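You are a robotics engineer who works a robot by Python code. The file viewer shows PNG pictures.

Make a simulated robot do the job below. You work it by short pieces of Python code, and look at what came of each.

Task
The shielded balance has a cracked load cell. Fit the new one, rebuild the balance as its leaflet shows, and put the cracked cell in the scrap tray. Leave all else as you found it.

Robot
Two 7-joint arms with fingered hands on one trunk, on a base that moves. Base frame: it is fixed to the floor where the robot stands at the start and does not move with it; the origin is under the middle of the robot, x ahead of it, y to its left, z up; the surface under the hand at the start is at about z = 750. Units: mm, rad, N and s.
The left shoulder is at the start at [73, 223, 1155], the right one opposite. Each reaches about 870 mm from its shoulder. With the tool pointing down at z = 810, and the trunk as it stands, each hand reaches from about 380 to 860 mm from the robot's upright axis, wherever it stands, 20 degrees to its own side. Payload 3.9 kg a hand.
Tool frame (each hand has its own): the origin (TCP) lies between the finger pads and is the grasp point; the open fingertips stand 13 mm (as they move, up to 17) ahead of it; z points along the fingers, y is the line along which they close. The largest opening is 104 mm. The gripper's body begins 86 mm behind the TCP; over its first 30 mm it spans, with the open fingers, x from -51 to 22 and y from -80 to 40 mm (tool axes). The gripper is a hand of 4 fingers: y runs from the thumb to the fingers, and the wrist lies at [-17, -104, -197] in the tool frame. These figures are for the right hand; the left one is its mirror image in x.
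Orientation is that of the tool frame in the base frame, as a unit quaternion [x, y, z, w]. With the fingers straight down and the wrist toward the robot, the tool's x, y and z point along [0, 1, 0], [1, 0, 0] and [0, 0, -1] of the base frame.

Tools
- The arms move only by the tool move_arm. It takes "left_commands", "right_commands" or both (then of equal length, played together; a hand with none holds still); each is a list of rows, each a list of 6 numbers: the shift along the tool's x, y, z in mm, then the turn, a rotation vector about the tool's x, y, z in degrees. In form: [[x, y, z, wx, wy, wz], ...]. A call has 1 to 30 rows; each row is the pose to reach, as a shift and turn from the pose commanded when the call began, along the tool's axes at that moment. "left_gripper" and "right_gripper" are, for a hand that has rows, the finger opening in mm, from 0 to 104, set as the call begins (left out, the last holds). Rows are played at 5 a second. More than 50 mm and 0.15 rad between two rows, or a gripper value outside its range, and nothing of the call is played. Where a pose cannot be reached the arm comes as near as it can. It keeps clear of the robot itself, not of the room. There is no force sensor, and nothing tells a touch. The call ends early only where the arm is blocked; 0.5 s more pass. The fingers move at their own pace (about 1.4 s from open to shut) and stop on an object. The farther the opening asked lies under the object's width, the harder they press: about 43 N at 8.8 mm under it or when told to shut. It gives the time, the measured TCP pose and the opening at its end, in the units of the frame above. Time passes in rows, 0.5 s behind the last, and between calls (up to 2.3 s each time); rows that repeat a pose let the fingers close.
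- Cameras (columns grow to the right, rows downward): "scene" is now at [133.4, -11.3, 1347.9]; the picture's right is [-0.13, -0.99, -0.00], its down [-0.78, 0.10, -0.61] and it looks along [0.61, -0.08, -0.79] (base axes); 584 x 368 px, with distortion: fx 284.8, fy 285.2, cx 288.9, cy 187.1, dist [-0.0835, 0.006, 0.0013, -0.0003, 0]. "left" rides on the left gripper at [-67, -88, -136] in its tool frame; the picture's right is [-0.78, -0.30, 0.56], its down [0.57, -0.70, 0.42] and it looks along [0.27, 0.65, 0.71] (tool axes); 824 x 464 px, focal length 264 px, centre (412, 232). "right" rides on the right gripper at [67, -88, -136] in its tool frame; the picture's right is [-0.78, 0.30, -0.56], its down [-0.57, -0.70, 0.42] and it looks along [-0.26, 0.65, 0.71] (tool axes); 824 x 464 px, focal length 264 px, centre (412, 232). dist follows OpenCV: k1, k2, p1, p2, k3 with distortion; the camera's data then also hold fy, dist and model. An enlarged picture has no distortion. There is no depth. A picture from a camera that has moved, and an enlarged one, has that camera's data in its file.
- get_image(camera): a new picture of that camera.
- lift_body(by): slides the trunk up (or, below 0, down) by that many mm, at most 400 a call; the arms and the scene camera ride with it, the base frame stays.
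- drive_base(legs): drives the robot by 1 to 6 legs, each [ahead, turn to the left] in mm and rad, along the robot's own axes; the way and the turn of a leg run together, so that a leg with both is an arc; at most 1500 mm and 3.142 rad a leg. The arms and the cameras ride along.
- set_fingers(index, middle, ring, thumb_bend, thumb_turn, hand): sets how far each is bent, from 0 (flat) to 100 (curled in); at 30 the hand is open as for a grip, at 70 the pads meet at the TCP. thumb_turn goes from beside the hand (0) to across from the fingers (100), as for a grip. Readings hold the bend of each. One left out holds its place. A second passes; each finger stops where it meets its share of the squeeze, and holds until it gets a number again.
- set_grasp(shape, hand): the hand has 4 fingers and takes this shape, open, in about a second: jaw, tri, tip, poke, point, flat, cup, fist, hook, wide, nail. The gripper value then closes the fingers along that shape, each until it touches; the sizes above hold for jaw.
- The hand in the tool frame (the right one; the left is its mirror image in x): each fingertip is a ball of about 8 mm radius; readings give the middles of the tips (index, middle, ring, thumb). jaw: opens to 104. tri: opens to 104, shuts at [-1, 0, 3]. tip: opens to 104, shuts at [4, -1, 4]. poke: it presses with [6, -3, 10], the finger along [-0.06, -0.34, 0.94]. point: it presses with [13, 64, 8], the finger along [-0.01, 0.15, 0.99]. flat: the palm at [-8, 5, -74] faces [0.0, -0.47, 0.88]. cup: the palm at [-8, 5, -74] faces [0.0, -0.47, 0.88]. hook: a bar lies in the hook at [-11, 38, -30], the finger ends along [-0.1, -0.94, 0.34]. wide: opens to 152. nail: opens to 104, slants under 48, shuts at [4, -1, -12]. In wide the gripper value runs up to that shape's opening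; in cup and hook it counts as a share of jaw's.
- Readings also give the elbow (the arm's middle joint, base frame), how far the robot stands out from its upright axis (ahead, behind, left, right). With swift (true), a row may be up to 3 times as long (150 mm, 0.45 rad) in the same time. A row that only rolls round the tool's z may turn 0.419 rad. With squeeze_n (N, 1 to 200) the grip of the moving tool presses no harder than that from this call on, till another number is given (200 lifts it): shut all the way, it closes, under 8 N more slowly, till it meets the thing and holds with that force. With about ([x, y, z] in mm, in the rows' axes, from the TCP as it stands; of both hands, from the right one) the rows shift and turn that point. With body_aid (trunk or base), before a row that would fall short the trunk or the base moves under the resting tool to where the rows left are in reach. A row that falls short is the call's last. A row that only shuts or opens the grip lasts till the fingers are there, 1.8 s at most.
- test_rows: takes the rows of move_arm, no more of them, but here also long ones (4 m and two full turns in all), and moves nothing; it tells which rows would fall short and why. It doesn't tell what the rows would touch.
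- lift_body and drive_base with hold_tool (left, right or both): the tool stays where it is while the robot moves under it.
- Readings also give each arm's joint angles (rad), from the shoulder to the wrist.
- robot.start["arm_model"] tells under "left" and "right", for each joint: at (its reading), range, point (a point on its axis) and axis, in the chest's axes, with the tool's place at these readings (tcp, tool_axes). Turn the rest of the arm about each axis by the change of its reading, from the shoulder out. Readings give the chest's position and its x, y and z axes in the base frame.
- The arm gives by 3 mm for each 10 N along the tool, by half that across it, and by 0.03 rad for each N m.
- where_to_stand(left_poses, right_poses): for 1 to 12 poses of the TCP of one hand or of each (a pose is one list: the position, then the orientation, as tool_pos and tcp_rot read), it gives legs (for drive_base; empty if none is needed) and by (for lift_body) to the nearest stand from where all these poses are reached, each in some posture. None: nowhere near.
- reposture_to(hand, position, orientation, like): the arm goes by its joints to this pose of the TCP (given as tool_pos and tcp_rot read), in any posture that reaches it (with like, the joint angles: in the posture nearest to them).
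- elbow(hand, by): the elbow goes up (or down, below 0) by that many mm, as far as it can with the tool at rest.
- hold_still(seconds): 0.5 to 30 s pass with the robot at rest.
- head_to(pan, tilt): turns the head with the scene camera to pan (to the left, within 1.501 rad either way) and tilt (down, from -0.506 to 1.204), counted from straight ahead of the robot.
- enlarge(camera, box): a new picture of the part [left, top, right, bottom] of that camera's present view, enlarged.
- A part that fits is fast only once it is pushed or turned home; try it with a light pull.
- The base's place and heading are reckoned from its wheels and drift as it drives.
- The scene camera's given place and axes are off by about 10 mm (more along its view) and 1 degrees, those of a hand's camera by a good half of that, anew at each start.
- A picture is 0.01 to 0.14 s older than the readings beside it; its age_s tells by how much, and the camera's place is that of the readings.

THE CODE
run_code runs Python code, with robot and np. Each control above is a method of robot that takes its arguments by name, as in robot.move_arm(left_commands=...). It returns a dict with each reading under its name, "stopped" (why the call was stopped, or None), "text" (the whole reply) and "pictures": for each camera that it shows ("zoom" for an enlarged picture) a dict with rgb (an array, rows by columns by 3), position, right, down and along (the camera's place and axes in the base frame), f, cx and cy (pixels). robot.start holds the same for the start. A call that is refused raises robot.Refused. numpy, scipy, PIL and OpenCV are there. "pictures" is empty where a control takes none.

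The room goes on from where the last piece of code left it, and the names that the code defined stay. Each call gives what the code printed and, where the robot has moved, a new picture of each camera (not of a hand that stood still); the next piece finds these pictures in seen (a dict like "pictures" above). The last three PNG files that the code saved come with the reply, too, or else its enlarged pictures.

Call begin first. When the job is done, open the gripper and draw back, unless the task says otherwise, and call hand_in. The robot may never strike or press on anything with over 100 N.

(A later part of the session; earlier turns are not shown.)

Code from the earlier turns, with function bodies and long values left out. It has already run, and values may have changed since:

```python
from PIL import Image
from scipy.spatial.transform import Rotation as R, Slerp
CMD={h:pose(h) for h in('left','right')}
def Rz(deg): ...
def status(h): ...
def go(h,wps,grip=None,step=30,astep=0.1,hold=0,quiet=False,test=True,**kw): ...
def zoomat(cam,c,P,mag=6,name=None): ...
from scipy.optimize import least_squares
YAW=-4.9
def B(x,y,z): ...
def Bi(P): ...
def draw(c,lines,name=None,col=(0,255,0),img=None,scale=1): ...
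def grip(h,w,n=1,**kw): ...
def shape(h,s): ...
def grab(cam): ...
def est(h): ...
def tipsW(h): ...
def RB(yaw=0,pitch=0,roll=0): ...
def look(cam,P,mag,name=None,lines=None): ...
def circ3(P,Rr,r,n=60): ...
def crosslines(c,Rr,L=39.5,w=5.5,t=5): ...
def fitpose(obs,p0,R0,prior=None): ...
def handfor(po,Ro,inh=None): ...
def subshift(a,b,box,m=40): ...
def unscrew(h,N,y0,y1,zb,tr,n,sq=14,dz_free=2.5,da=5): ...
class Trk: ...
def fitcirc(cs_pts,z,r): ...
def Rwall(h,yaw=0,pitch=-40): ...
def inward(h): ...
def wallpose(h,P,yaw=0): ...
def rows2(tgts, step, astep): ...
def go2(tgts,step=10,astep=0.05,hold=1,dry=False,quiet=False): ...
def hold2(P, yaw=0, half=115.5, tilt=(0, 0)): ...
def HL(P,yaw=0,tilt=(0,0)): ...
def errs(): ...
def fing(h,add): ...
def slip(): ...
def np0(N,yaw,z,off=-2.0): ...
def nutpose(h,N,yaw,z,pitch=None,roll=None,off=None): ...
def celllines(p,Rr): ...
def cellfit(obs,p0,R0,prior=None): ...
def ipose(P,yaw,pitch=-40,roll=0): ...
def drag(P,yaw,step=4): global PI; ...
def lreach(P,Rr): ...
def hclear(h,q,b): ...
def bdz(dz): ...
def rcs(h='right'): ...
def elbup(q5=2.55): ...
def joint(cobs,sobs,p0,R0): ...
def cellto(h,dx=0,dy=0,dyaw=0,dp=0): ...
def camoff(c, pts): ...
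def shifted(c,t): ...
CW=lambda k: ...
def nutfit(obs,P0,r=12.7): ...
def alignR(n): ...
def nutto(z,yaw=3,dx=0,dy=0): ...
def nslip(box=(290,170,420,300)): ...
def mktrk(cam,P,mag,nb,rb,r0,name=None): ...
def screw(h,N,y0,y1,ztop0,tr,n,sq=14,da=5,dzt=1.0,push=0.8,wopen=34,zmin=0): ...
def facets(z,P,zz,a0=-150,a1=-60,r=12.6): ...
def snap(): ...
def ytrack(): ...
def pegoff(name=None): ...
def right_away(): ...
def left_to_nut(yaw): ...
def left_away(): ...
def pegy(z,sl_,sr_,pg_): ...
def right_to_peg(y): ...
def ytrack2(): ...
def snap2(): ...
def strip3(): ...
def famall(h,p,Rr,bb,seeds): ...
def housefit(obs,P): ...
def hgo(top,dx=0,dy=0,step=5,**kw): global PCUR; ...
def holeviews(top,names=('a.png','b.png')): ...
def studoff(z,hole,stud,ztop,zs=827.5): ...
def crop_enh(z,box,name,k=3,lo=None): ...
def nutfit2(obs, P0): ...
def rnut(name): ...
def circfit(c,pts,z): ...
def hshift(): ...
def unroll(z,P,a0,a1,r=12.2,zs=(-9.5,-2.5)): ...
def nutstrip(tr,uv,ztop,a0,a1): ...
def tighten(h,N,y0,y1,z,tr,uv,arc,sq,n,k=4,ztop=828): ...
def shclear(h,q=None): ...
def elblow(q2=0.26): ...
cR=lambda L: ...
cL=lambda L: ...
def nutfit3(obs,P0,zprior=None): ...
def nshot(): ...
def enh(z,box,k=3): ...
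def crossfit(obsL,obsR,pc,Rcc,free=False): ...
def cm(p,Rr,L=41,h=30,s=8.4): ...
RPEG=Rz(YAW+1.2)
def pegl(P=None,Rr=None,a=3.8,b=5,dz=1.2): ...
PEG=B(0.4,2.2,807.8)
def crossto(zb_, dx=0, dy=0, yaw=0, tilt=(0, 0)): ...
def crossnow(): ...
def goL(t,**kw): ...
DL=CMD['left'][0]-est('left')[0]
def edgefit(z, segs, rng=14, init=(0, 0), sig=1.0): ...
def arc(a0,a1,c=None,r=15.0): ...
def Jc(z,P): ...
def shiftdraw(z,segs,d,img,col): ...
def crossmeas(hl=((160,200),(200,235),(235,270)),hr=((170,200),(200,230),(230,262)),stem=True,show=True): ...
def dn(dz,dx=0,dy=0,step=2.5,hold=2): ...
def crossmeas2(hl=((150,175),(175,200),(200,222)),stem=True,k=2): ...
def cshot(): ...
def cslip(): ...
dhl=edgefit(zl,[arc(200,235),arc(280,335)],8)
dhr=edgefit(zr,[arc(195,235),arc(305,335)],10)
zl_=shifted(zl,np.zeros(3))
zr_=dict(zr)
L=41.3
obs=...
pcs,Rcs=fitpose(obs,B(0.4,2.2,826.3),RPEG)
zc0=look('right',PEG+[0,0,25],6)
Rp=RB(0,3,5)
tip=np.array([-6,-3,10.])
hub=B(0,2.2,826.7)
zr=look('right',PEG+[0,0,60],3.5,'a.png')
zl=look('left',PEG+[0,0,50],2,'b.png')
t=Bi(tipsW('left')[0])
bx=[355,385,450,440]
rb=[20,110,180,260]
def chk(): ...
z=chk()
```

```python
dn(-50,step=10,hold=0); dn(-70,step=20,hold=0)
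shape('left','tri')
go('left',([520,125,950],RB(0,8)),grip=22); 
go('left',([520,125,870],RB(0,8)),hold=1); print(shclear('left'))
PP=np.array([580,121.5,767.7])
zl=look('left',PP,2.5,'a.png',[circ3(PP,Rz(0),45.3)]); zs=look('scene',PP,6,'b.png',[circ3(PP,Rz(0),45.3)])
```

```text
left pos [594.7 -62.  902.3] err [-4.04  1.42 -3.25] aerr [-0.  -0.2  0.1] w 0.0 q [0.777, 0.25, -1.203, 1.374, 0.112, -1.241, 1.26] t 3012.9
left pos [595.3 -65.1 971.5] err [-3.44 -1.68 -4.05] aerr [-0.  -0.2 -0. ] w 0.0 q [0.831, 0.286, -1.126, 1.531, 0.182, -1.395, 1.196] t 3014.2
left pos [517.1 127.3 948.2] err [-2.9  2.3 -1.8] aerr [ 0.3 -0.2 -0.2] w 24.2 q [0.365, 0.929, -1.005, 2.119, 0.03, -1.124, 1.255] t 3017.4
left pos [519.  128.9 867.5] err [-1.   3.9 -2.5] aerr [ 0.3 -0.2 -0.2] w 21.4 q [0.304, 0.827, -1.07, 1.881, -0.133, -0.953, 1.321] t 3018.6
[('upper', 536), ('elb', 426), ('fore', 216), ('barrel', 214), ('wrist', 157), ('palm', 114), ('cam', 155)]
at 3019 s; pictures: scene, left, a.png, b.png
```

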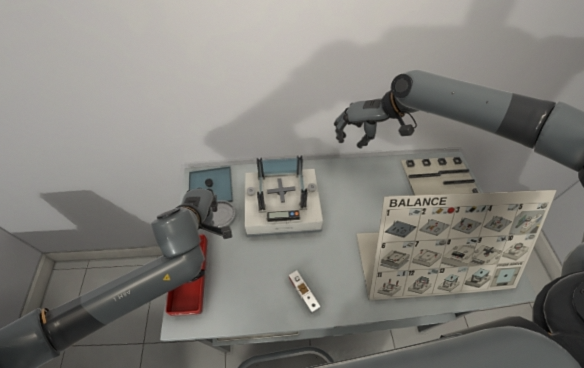

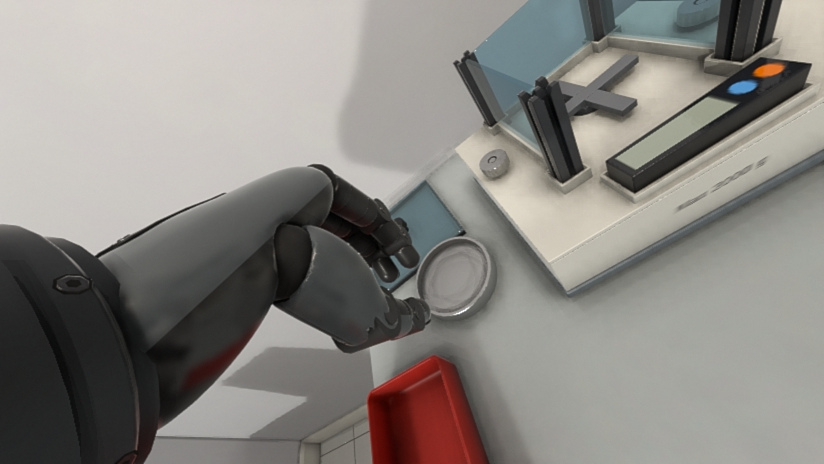

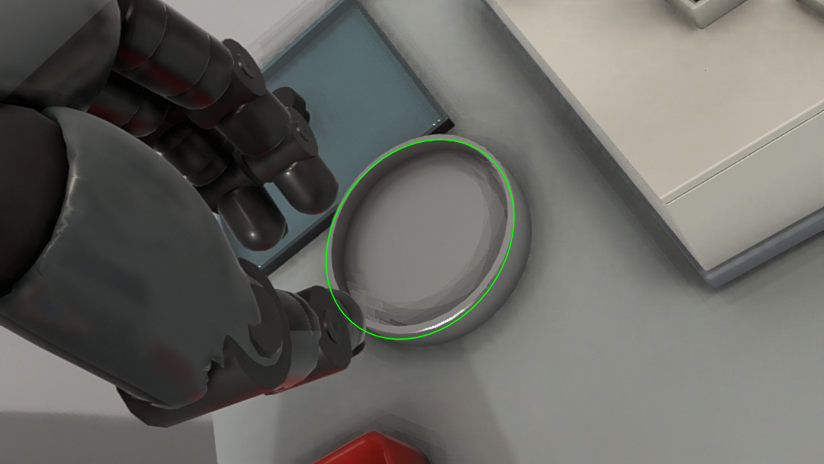

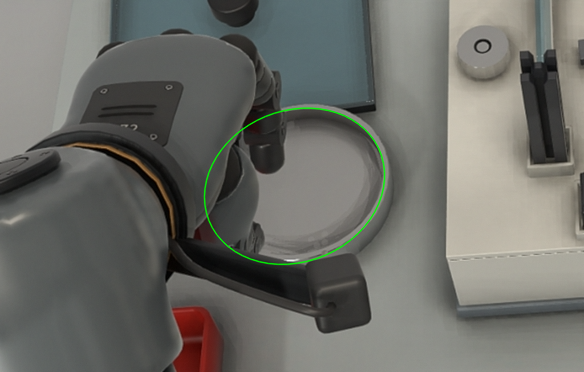

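```python
PP=np.array([581.2,121,767.7]); RP=RB(0,8)
pg=PP+Rz(YAW).apply([-43.6,-1.0,0])
go('left',(pg+[2,-2,32],RP),hold=1); DL=CMD['left'][0]-est('left')[0]; print(DL)
go('left',(pg+DL+[0,0,14],RP),step=6,hold=1); print(est('left')[0]-pg)
tp=[[t] for t in tipsW('left')]
zl=look('left',pg+[15,0,0],3,'a.png',[circ3(PP,Rz(0),45.3)]+tp)
print(np.array([Rz(YAW).inv().apply(t-PP) for t in tipsW('left')]).round(1))
```

```text
left pos [538.  123.6 796.8] err [-1.67  1.87 -2.9 ] aerr [ 0.3 -0.2 -0.2] w 21.4 q [0.318, 0.684, -1.107, 1.585, -0.234, -0.794, 1.386] t 3019.8
[ 2.45 -1.11  2.23]
left pos [537.  123.2 780.7] err [-3.12  0.58 -3.23] aerr [ 0.3 -0.2 -0.2] w 21.4 q [0.307, 0.653, -1.105, 1.518, -0.271, -0.756, 1.407] t 3020.8
[ 0.11 -0.69 12.95]
[[-24.4 -10.2  12.5]
 [-24.    9.3  11.3]
 [-57.9  28.6  65.2]
 [-63.   -1.9   7.3]]
at 3021 s; pictures: scene, left, a.png
```

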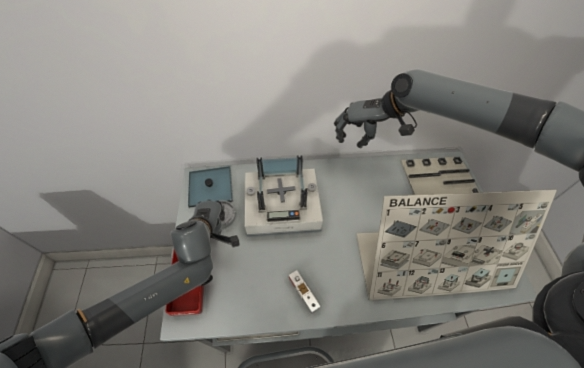

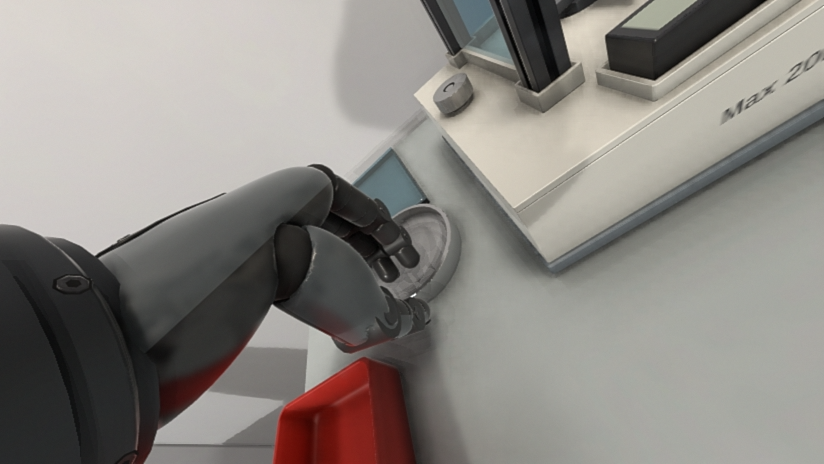

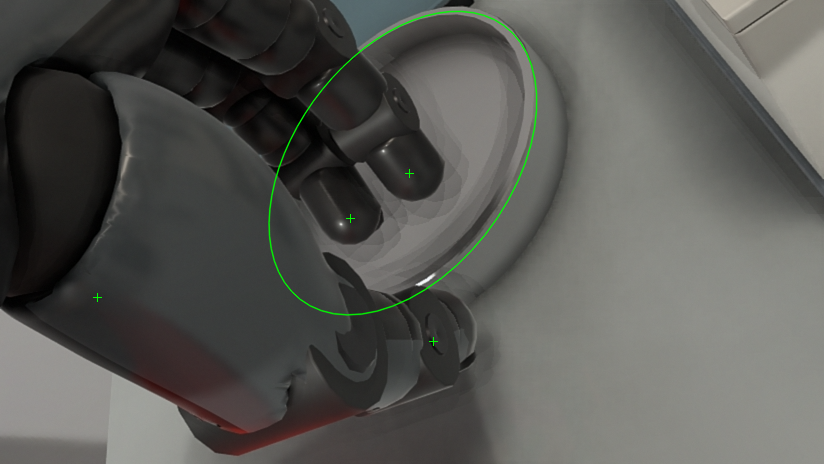

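```python
dn(12.6,0,0.3,step=4); print(est('left')[0]-pg)
grip('left',0,squeeze_n=15); grip('left',0,n=2); status('left')
zl=look('left',pg+[15,0,0],2.6,'a.png',[circ3(PP,Rz(0),45.3)])
go('left',(CMD['left'][0]+[-3,0,6],RB(0,11)),step=3,astep=0.03)
go('left',(CMD['left'][0]+[-6,0,24],RB(0,15)),step=5,astep=0.03,hold=2)
zl=look('left',est('left')[0]+[15,0,0],2.6,'b.png'); zs=look('scene',PP+[0,0,20],6,'c.png')
```

```text
left pos [537.4 124.6 768. ] err [-2.75  1.68 -3.33] aerr [ 0.3 -0.2 -0.2] w 21.4 q [0.302, 0.627, -1.105, 1.464, -0.3, -0.723, 1.424] t 3022.1
[-0.52  0.38  0.54]
left pos [537.  123.1 768.2] err [-3.15  0.18 -3.13] aerr [ 0.2 -0.3  0.1] w 0.1 q [0.302, 0.628, -1.101, 1.466, -0.302, -0.721, 1.426] t 3024.1
left pos [534.  125.2 774.9] err [-3.15  2.28 -2.43] aerr [ 0.4 -0.4  0.1] w 0.1 q [0.26, 0.632, -1.079, 1.484, -0.408, -0.714, 1.475] t 3025.1
left pos [529.5 124.3 798.4] err [-1.65  1.38 -2.93] aerr [ 0.1 -0.1  0. ] w 0.1 q [0.216, 0.672, -1.061, 1.571, -0.51, -0.733, 1.532] t 3026.8
at 3027 s; pictures: scene, left, a.png, b.png, c.png
```

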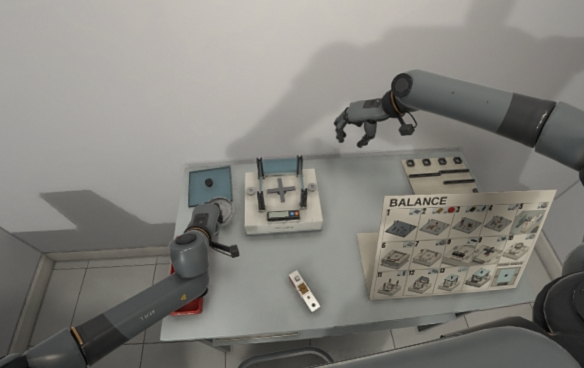

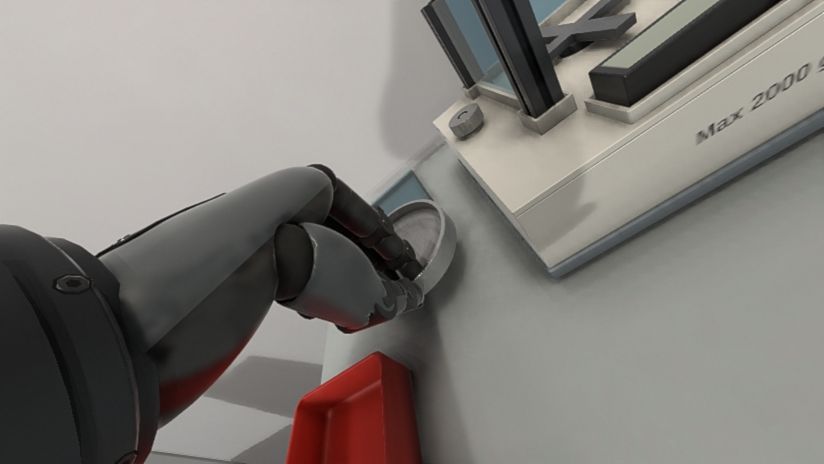

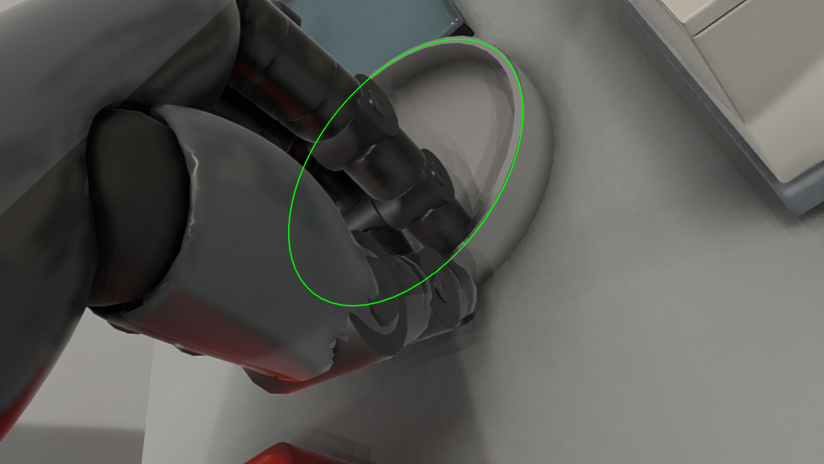

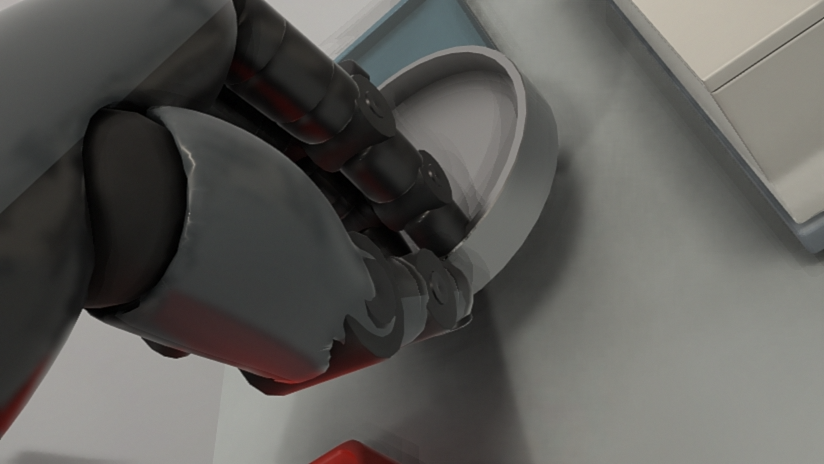

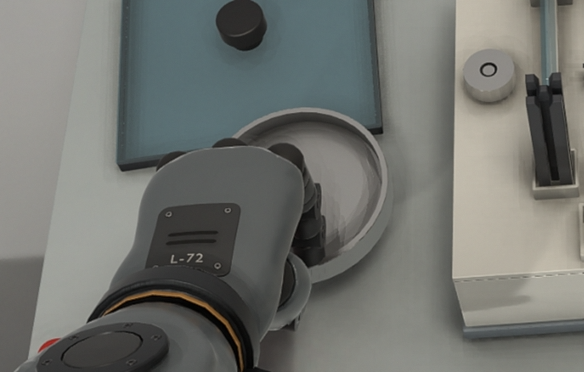

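```python
go('left',([528,120,880],RB(0,12)),step=15)
go('left',([535,100,965],RB(0,12)),step=15)
go('left',(B(-43.5,1.2,960)+[3,0,3],RB(0,12)),step=20,hold=2)
ph,Rh=est('left')
pp=ph+Rz(YAW).apply([43.6,0.7,-0.5])
zl=look('left',ph+[25,0,0],3.5,'a.png'); zr=look('right',pp,4.5,'b.png')
Image.fromarray(np.vstack([draw(zl,[circ3(pp,Rz(0),45.3),circ3(pp-[0,0,17.7],Rz(0),45.3)]),draw(zr,[circ3(pp,Rz(0),45.3),circ3(pp-[0,0,17.7],Rz(0),45.3)])])).save('c.png')
```

```text
left pos [524.7 119.8 876.5] err [-3.3 -0.2 -3.5] aerr [ 0.2 -0.  -0.1] w 0.1 q [0.274, 0.801, -1.047, 1.881, -0.232, -0.942, 1.349] t 3028.5
left pos [530.2 100.  961.6] err [-4.8  0.  -3.4] aerr [ 0.1 -0.1 -0.1] w 0.1 q [0.367, 0.829, -0.997, 2.082, -0.066, -1.148, 1.248] t 3030.1
left pos [553.4 -63.9 958.8] err [-3.63  2.19 -4.2 ] aerr [ 0.1 -0.1 -0.1] w 0.1 q [0.62, 0.337, -1.152, 1.703, -0.127, -1.325, 1.304] t 3032.6
at 3033 s; pictures: scene, left, a.png, b.png, c.png
```

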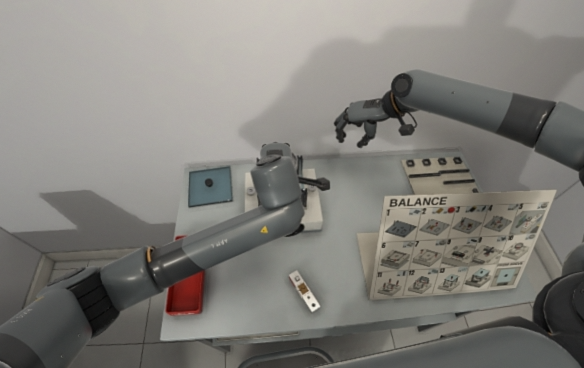

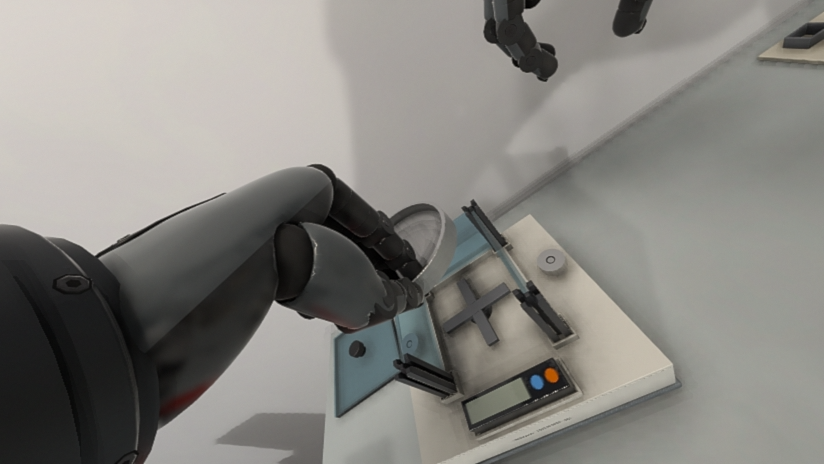

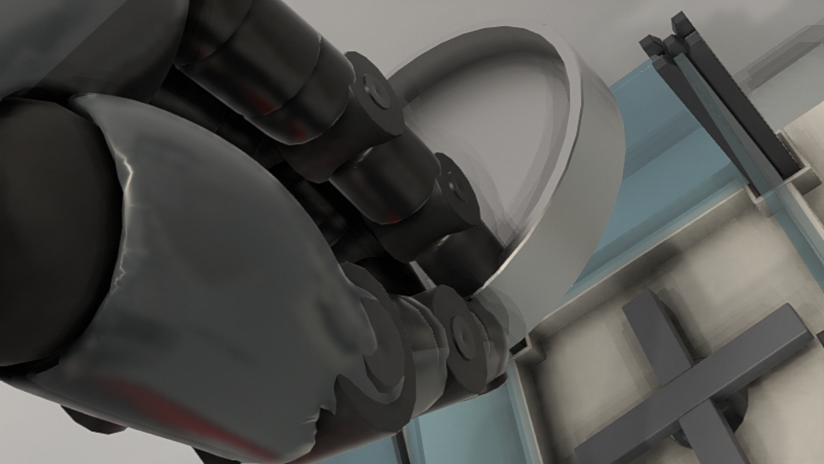

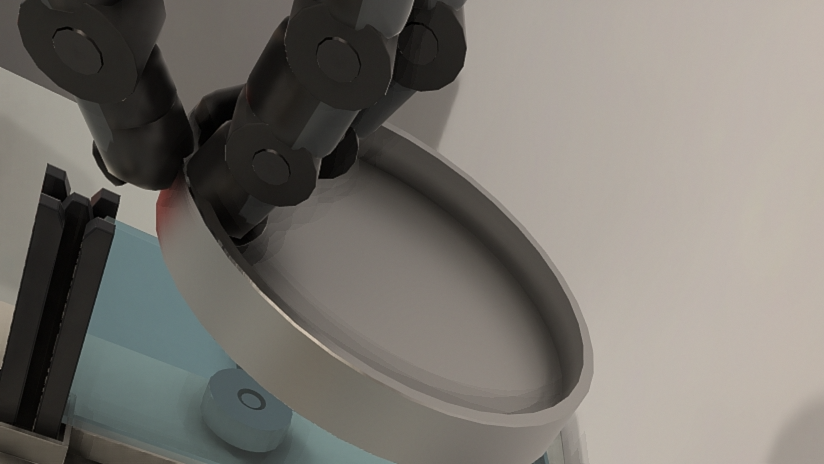

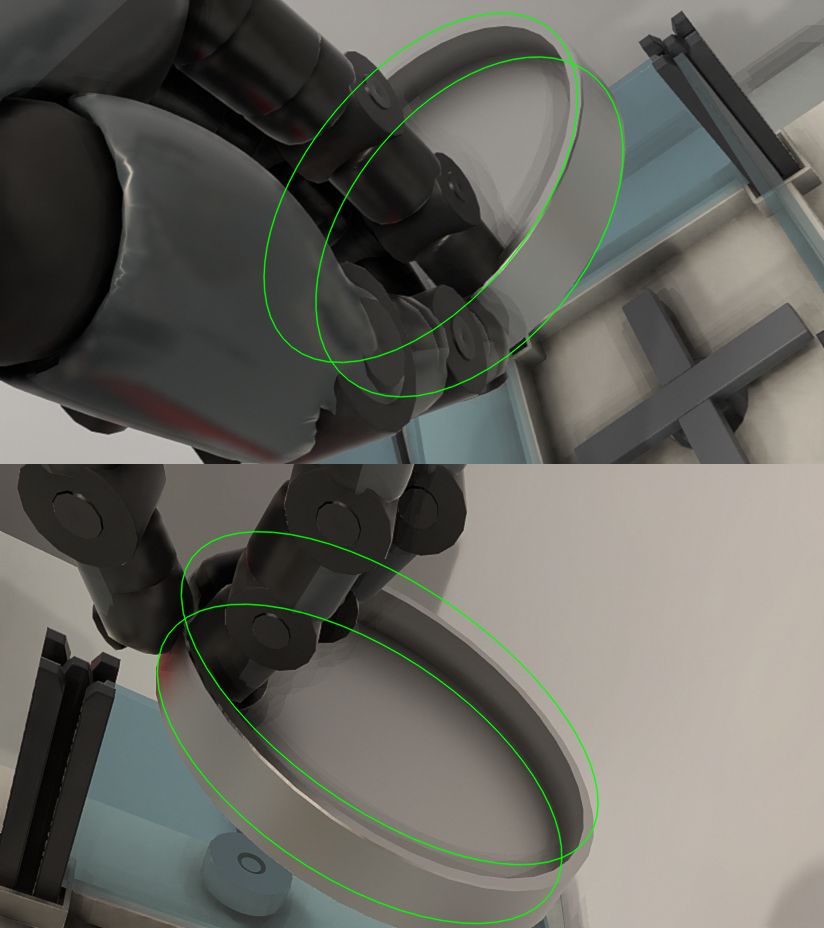

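```python
OFFR=np.linalg.pinv(Jc(zc0,B(0.9,1,816)))@np.array([0.7,6.7]); OFFR=Rz(YAW).apply(OFFR); print(OFFR)
def panfit(obs,p0,Rr=45.3,hh=17.7):
    ts=np.linspace(0,2*np.pi,241); C=np.c_[np.cos(ts),np.sin(ts),0*ts]
    def pj(c,P):
        d=P-np.array(c['position']); zz=d@np.array(c['along']); return np.c_[c['cx']+c['f']*(d@np.array(c['right']))/zz, c['cy']+c['f']*(d@np.array(c['down']))/zz]
    def f(x):
        Ro=Rz(YAW)*R.from_euler('xy',x[3:5],degrees=True); o=[]
        for c,off,lev,pts in obs:
            uv=pj(c,p0+x[:3]+off+Ro.apply(C*(Rr+x[5])+[0,0,-(hh+x[6])*lev])); a=uv[:-1]; d=uv[1:]-a
            for q in pts:
                t=np.clip(((q-a)*d).sum(1)/(d*d).sum(1),0,1); e=q-a-t[:,None]*d; i=np.argmin((e*e).sum(1)); o.append((d[i,0]*e[i,1]-d[i,1]*e[i,0])/np.linalg.norm(d[i]))
        return np.r_[o,x[5]/0.15,x[6]/0.3]
    s=least_squares(f,np.array([0,0,0,0,3.,0,0]),loss='soft_l1',f_scale=2); print(f(s.x).round(0)); print('tilt',s.x[3:5].round(2),'dims',s.x[5:].round(2))
    return p0+s.x[:3],Rz(YAW)*R.from_euler('xy',s.x[3:5],degrees=True)
A_=lambda l:np.array(l,float); Z3=np.zeros(3)
obs=[(zr,OFFR,0,A_([(390,124),(440,155),(500,203),(550,262),(580,315),(594,360),(588,395),(560,420),(510,427),(440,412),(370,378),(300,329),(240,268),(200,212)])),
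(zr,OFFR,1,A_([(157,215),(170,270),(205,325),(250,378),(310,424),(380,460)])),
(zl,Z3,0,A_([(395,63),(440,35),(490,19),(530,21),(562,40),(579,75),(582,110),(570,165),(540,220),(505,268)])),
(zl,Z3,1,A_([(620,110),(625,150),(615,200),(590,260),(560,305),(530,335)]))]
pp,Rpp=panfit(obs,pp-[0,0,3]); print(Bi(pp))
pl=lambda p,Rr:[circ3(p,Rr,45.3),circ3(p+Rr.apply([0,0,-17.7]),Rr,45.3)]
Image.fromarray(np.vstack([draw(zl,pl(pp,Rpp)),draw(zr,pl(pp+OFFR,Rpp))])).save('a.png')
INP=(Rh.inv().apply(pp-ph),Rh.inv()*Rpp); print(INP[0])
```

```text
[ 0.34 -1.13 -0.83]
[ 0. -0. -0. -2. -3. -1.  0.  0.  0.  1.  1.  2.  2.  5.  6.  3. -0.  2.  2.  1.  6.  6.  4.  1. -2. -3. -2. -1. -2. -1. -0. -3. -5. -4. -1. -2.  1. -2.]
tilt [0.47 2.06] dims [ 0.1 -0.6]
[  0.74   3.23 955.22]
[ 0.52 43.53 13.19]
at 3033 s; pictures: a.png
```

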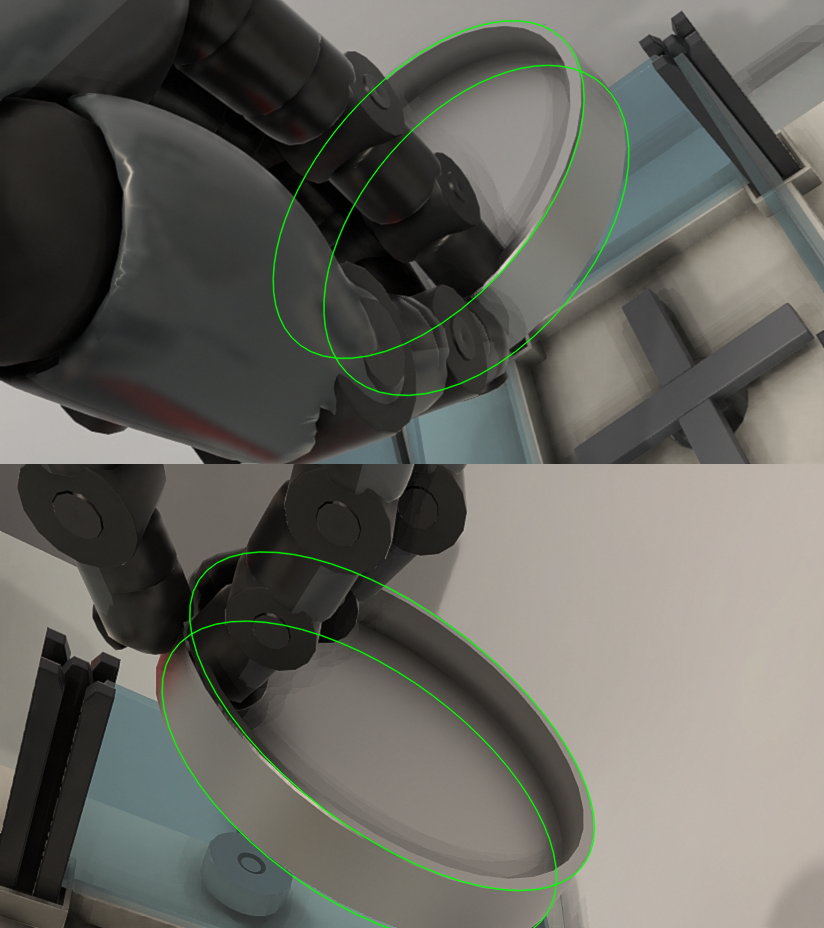

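```python
HUB=B(-0.1,2.25,826.6)
def panto(zrim,dx=0,dy=0,yaw=6,tilt=(0,-0.5)):
    return handfor(np.array([HUB[0],HUB[1],zrim])+Rz(YAW).apply([dx,dy,0]),Rz(YAW)*R.from_euler('xy',tilt,degrees=True)*Rz(yaw),INP)
def pannow():
    ph,Rh=est('left'); Ro=Rh*INP[1]; pc=ph+Rh.apply(INP[0]); n=Rz(YAW).inv().apply(Ro.apply([0,0,1]))
    print('pan rel hub',(Bi(pc)-Bi(HUB)).round(2),'normal deg',np.degrees(n[:2]).round(1)); return pc,Ro
DL=CMD['left'][0]-est('left')[0]
goL(panto(925),step=10,astep=0.04,hold=1); pannow(); DL=0.5*DL+0.5*(CMD['left'][0]-est('left')[0])
goL(panto(885),step=8,hold=1); pp,Rpp=pannow()
zl=look('left',pp+[-10,0,-15],2.2,'a.png'); zr=look('right',pp+[0,0,-15],4,'b.png'); print(shclear('left'))
```

```text
left pos [551.  -72.3 927.8] err [-4.89 -0.58 -2.96] aerr [ 0.3 -0.2 -0.1] w 0.1 q [0.595, 0.272, -1.211, 1.578, -0.257, -1.326, 1.457] t 3033.8
pan rel hub [-0.9  -2.38 99.93] normal deg [-0.6 -0.3]
left pos [553.8 -67.5 886.1] err [-2.64  3.13 -3.94] aerr [ 0.2 -0.1 -0.2] w 0.1 q [0.567, 0.257, -1.241, 1.466, -0.304, -1.232, 1.518] t 3035.5
pan rel hub [ 1.05  1.76 57.92] normal deg [-0.6 -0.2]
[('upper', 368), ('elb', 266), ('fore', 156), ('barrel', 155), ('wrist', 88), ('palm', 42), ('cam', 116)]
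at 3036 s; pictures: scene, left, a.png, b.png
```

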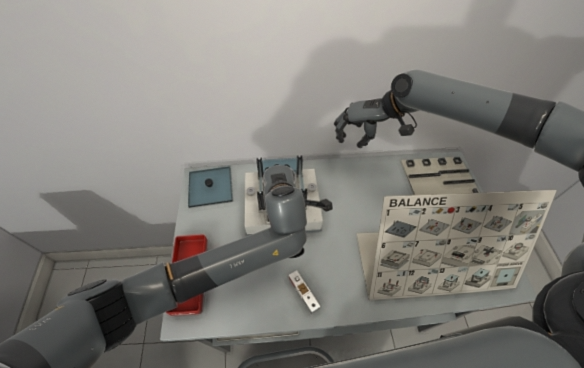

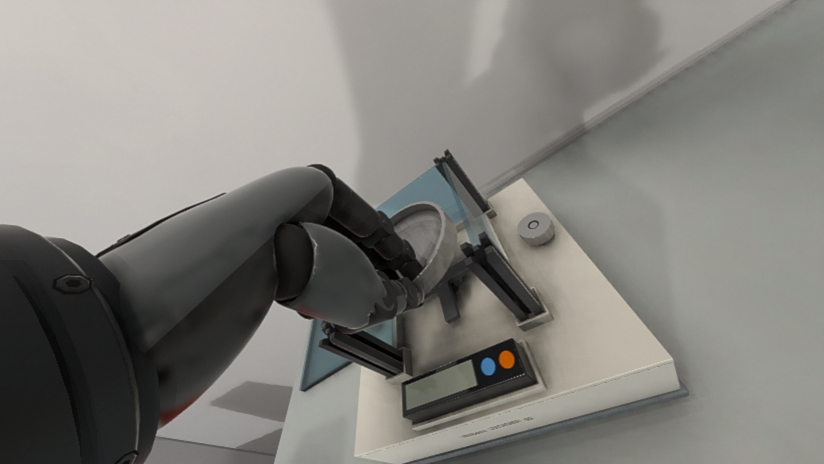

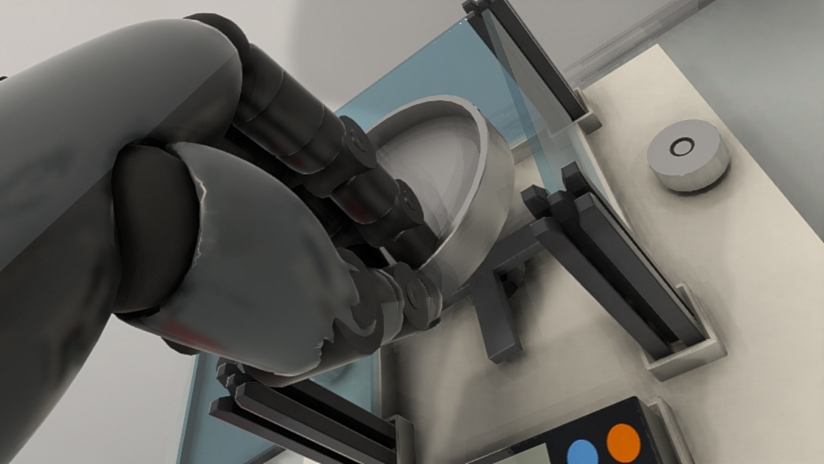

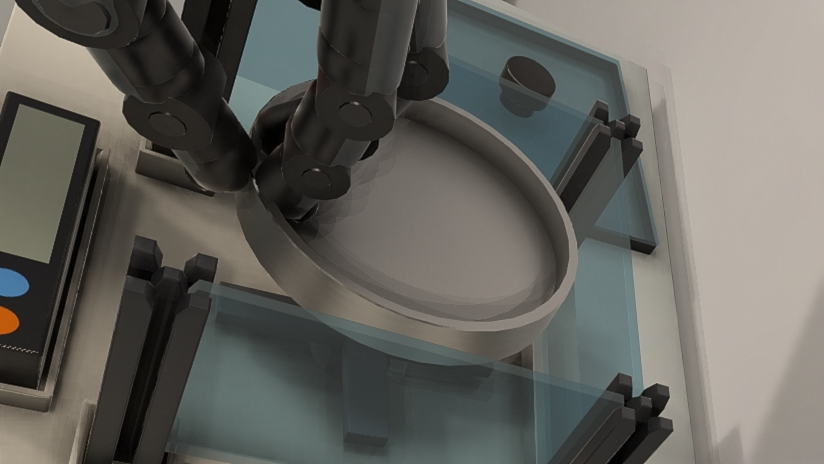

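```python
goL(panto(862,-0.5,-0.7),step=6,hold=1); pannow()
goL(panto(850,-0.5,-0.7),step=4,hold=2); pp,Rpp=pannow(); print(shclear('left'))
zl=look('left',pp+[-15,-10,-12],3.3,'a.png'); zr=look('right',pp+[0,0,-10],5.5,'b.png')
cl=crosslines(HUB,Rcs,41.3,6,5)
Image.fromarray(np.vstack([draw(zl,pl(pp,Rpp)+cl),draw(zr,pl(pp+OFFR,Rpp)+crosslines(HUB+OFFR,Rcs,41.3,6,5))])).save('c.png')
```

```text
left pos [552.7 -69.8 862.6] err [-3.19  1.48 -4.44] aerr [ 0.2 -0.1 -0.2] w 0.1 q [0.571, 0.241, -1.272, 1.393, -0.319, -1.187, 1.569] t 3036.8
pan rel hub [ 0.66  0.43 34.94] normal deg [-0.5 -0.3]
left pos [551.8 -70.4 850.7] err [-4.09  0.88 -4.34] aerr [ 0.2 -0.1 -0.2] w 0.1 q [0.564, 0.229, -1.281, 1.349, -0.337, -1.159, 1.592] t 3037.8
pan rel hub [ 0.01 -0.54 23.09] normal deg [-0.6 -0.3]
[('upper', 364), ('elb', 261), ('fore', 140), ('barrel', 134), ('wrist', 63), ('palm', 13), ('cam', 93)]
at 3038 s; pictures: scene, left, a.png, b.png, c.png
```

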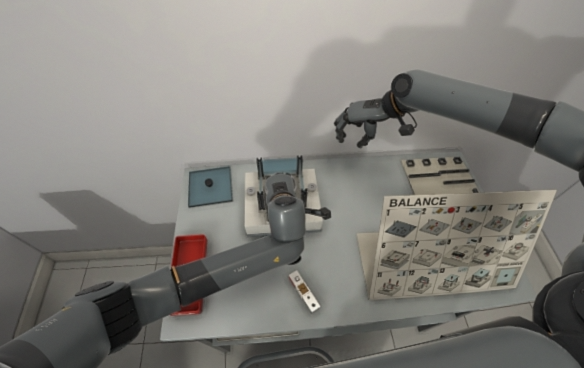

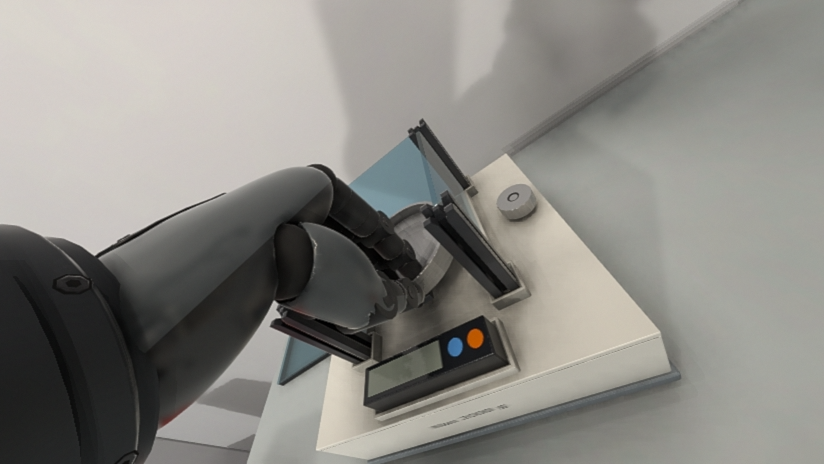

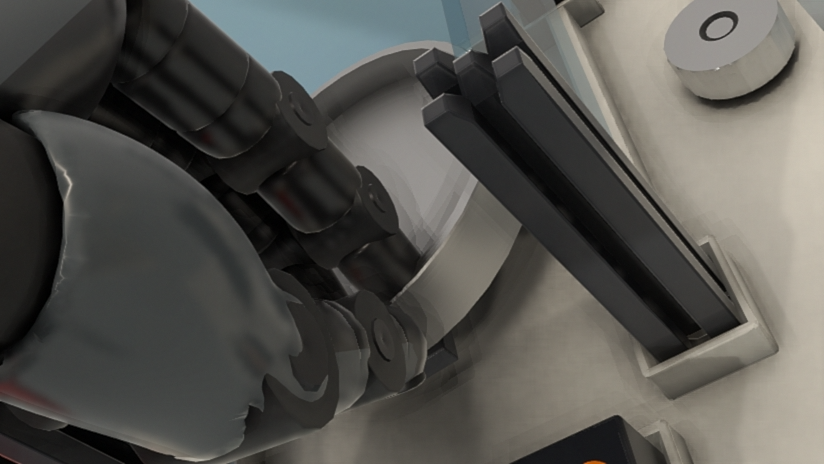

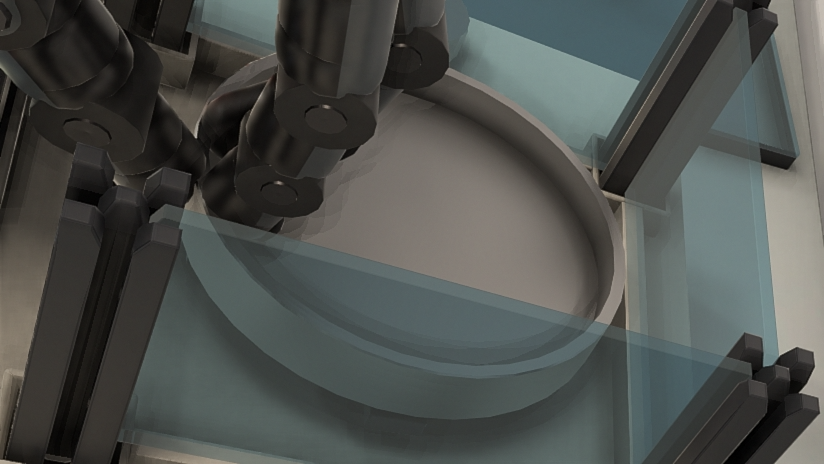

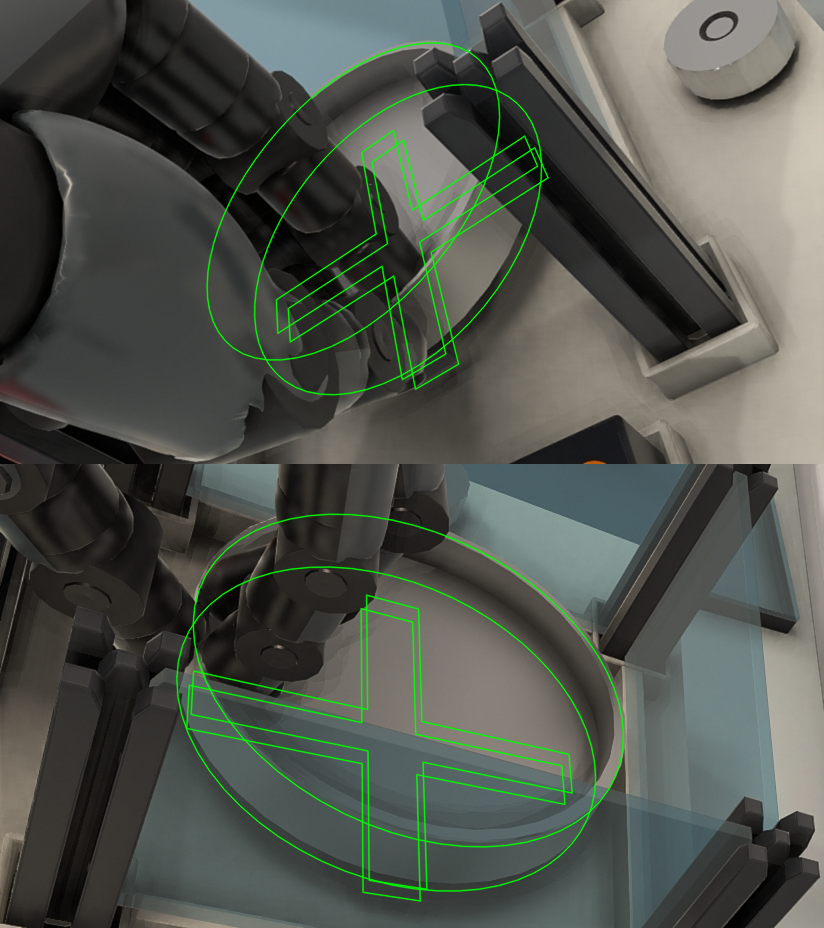

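```python
obs=[(zr,OFFR,0,A_([(450,68),(500,93),(560,140),(600,190),(622,250),(620,295),(600,338),(560,365),(500,377),(440,376),(380,360),(320,333),(260,287),(220,240),(275,54),(235,72),(205,105)])),
(zr,OFFR,1,A_([(185,235),(215,300),(270,355),(330,393),(400,414),(470,418),(530,404),(570,375)])),
(zl,Z3,0,A_([(315,95),(350,67),(400,47),(440,42),(478,185),(450,232),(420,272),(395,297)])),
(zl,Z3,1,A_([(521,228),(495,277),(460,320),(430,348)]))]
p2,R2=panfit(obs,pp); print(Bi(p2)-Bi(HUB), 'bottom',Bi(p2+R2.apply([0,0,-17]))-Bi(HUB))
def pl(p,Rr,h=17): return [circ3(p,Rr,45.3),circ3(p+Rr.apply([0,0,-h]),Rr,45.3)]
im1=np.clip(zl['rgb']*1.5,0,255).astype(np.uint8); im2=np.clip(zr['rgb']*1.5,0,255).astype(np.uint8)
Image.fromarray(np.vstack([draw(zl,pl(p2,R2),img=im1),draw(zr,pl(p2+OFFR,R2),img=im2)])).save('c.png')
```

```text
[-0.  0. -0.  0. -0. -0.  3.  1. -1.  0.  0.  2.  1.  2. -1.  1.  1. -3. -2. -1.  1. -1. -1. -1. -1. -2.  1. -0.  1. -0. -2. -0. -0.  0.  0.  0.  1. -0. -4.]
tilt [0.64 0.03] dims [-0.05 -1.21]
[-0.2  -0.19 24.3 ] bottom [-0.2 -0.   7.3]
at 3038 s; pictures: c.png
```

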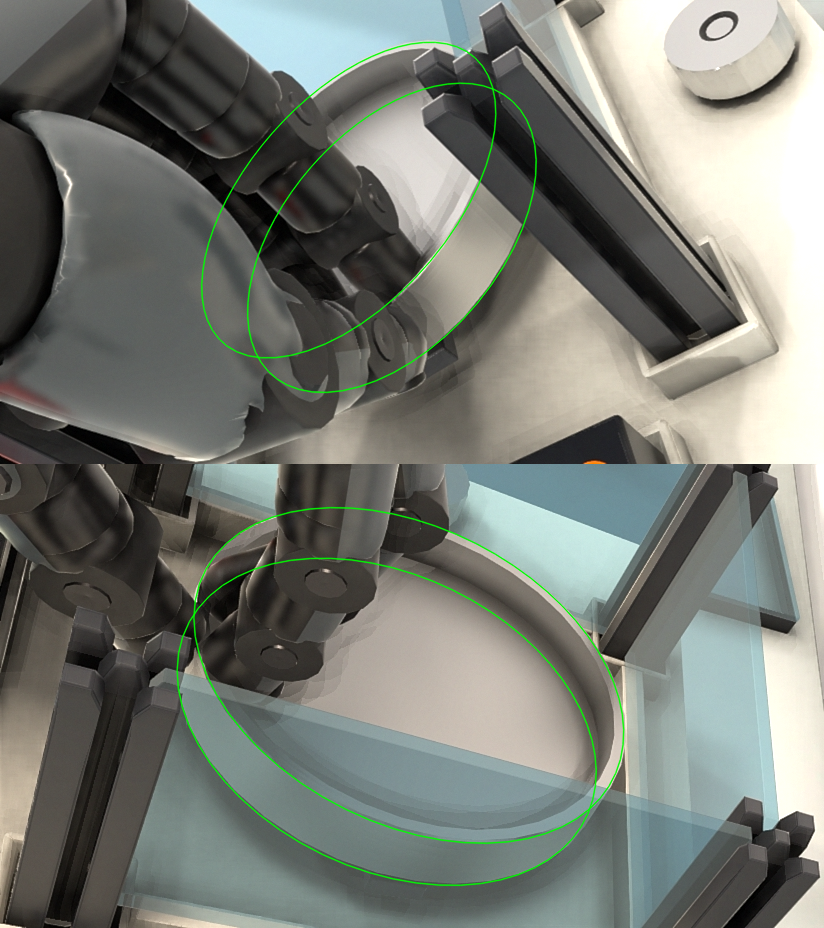

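```python
PB=p2.copy(); cR=grab('right')
def pshot(): return zoomat('right',cR,pp+[0,0,-10],5.5,None)
def ptrack():
    z=pshot(); zz=dict(z)
    segs=lambda p:[[p+Rz(YAW+a).apply([45.3,0,dz]) for a in np.arange(a0,a1+1,6)] for a0,a1,dz in((10,40,0),(40,70,0),(-25,5,0),(-60,-30,-16.5),(-100,-65,-16.5),(-140,-105,-16.5))]
    pc,Ro=pannow(); pc=pc+PCORR
    d=edgefit(z,segs(pc+OFFR),10); J=Jc(z,pc); t=np.linalg.lstsq(J[:,:2],d,rcond=None)[0]
    print('px',d,'=> pan rel hub',(Bi(pc)-Bi(HUB)+np.r_[t,0]).round(2))
    im=np.clip(z['rgb']*1.5,0,255).astype(np.uint8); shiftdraw(z,segs(pc+OFFR),d,im,(0,255,0)); return im,Bi(pc)-Bi(HUB)+np.r_[t,0]
PCORR=p2-pp
im,r=ptrack()
dn(5.5); im,r=ptrack(); Image.fromarray(im).save('a.png'); zl=look('left',pp+[-15,-10,-12],3.3,'b.png')
```

```text
pan rel hub [ 0.01 -0.54 23.09] normal deg [-0.6 -0.3]
px [2. 0.] => pan rel hub [ 0.22 -0.01 24.3 ]
left pos [552.9 -69.9 844.6] err [-2.99  1.38 -4.94] aerr [ 0.2 -0.1 -0.2] w 0.1 q [0.562, 0.222, -1.286, 1.326, -0.344, -1.145, 1.604] t 3038.9
pan rel hub [ 1.37 -0.1  17.04] normal deg [-0.6 -0.3]
px [-3.  1.] => pan rel hub [ 0.53 -0.31 18.24]
at 3039 s; pictures: scene, left, a.png, b.png
```

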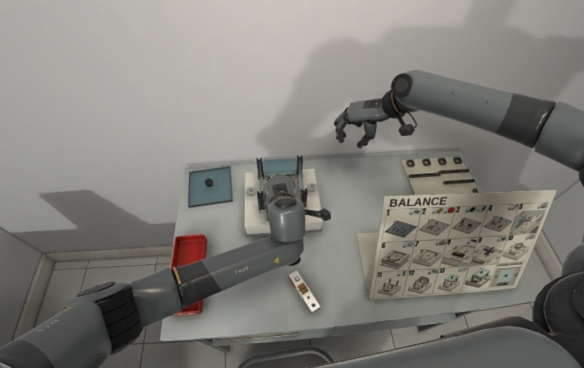

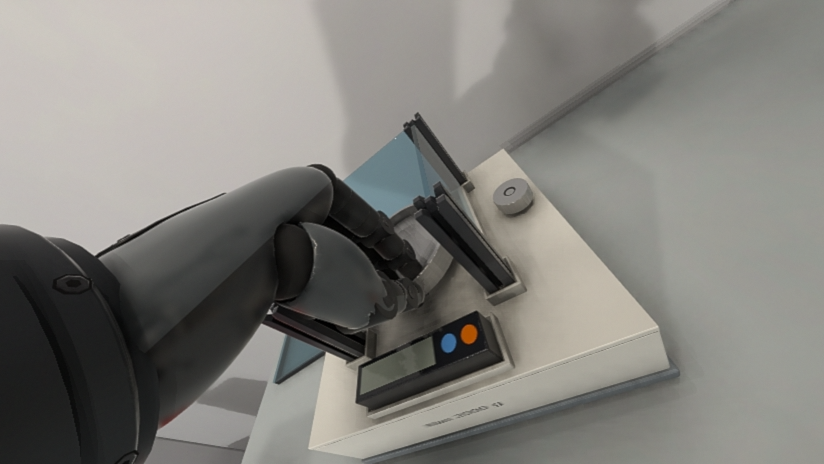

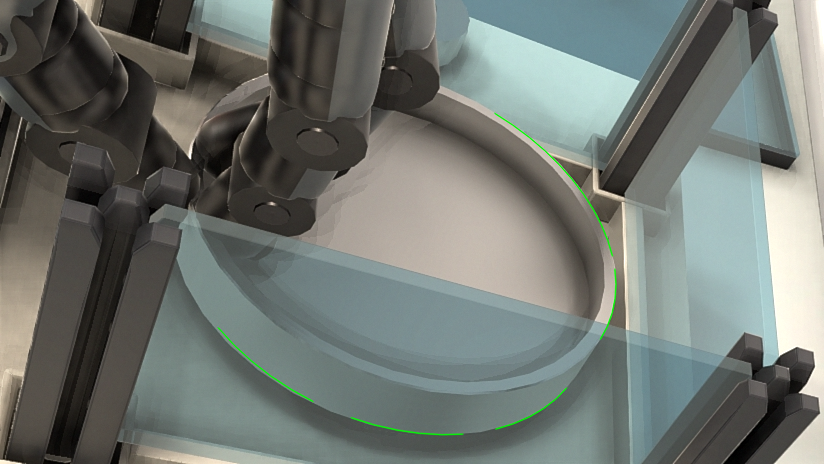

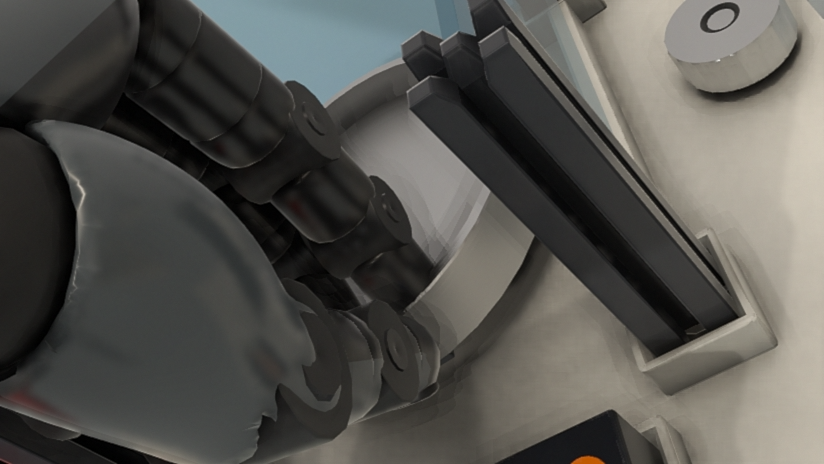

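```python
dn(2.2,-0.3,0.2); im,r=ptrack()
dn(2.2,-r[0]*0.5,-r[1]*0.5); im,r=ptrack()
Image.fromarray(im).save('a.png'); zl=look('left',pp+[-15,-10,-12],3.3,'b.png')
```

```text
left pos [553.6 -69.9 843.2] err [-2.01  1.16 -4.14] aerr [ 0.2 -0.1 -0.2] w 0.1 q [0.562, 0.218, -1.288, 1.319, -0.346, -1.141, 1.607] t 3039.6
pan rel hub [ 1.25 -0.5  15.21] normal deg [-0.5 -0.2]
px [-1.5 -0.5] => pan rel hub [ 0.71 -0.13 16.42]
left pos [553.6 -70.6 841.7] err [-1.66  0.36 -3.44] aerr [ 0.2 -0.1 -0.2] w 0.1 q [0.56, 0.216, -1.29, 1.311, -0.349, -1.136, 1.613] t 3040.4
pan rel hub [ 1.31 -0.68 13.39] normal deg [-0.6 -0.2]
px [-4.  1.] => pan rel hub [ 0.26 -0.97 14.6 ]
at 3041 s; pictures: scene, left, a.png, b.png
```

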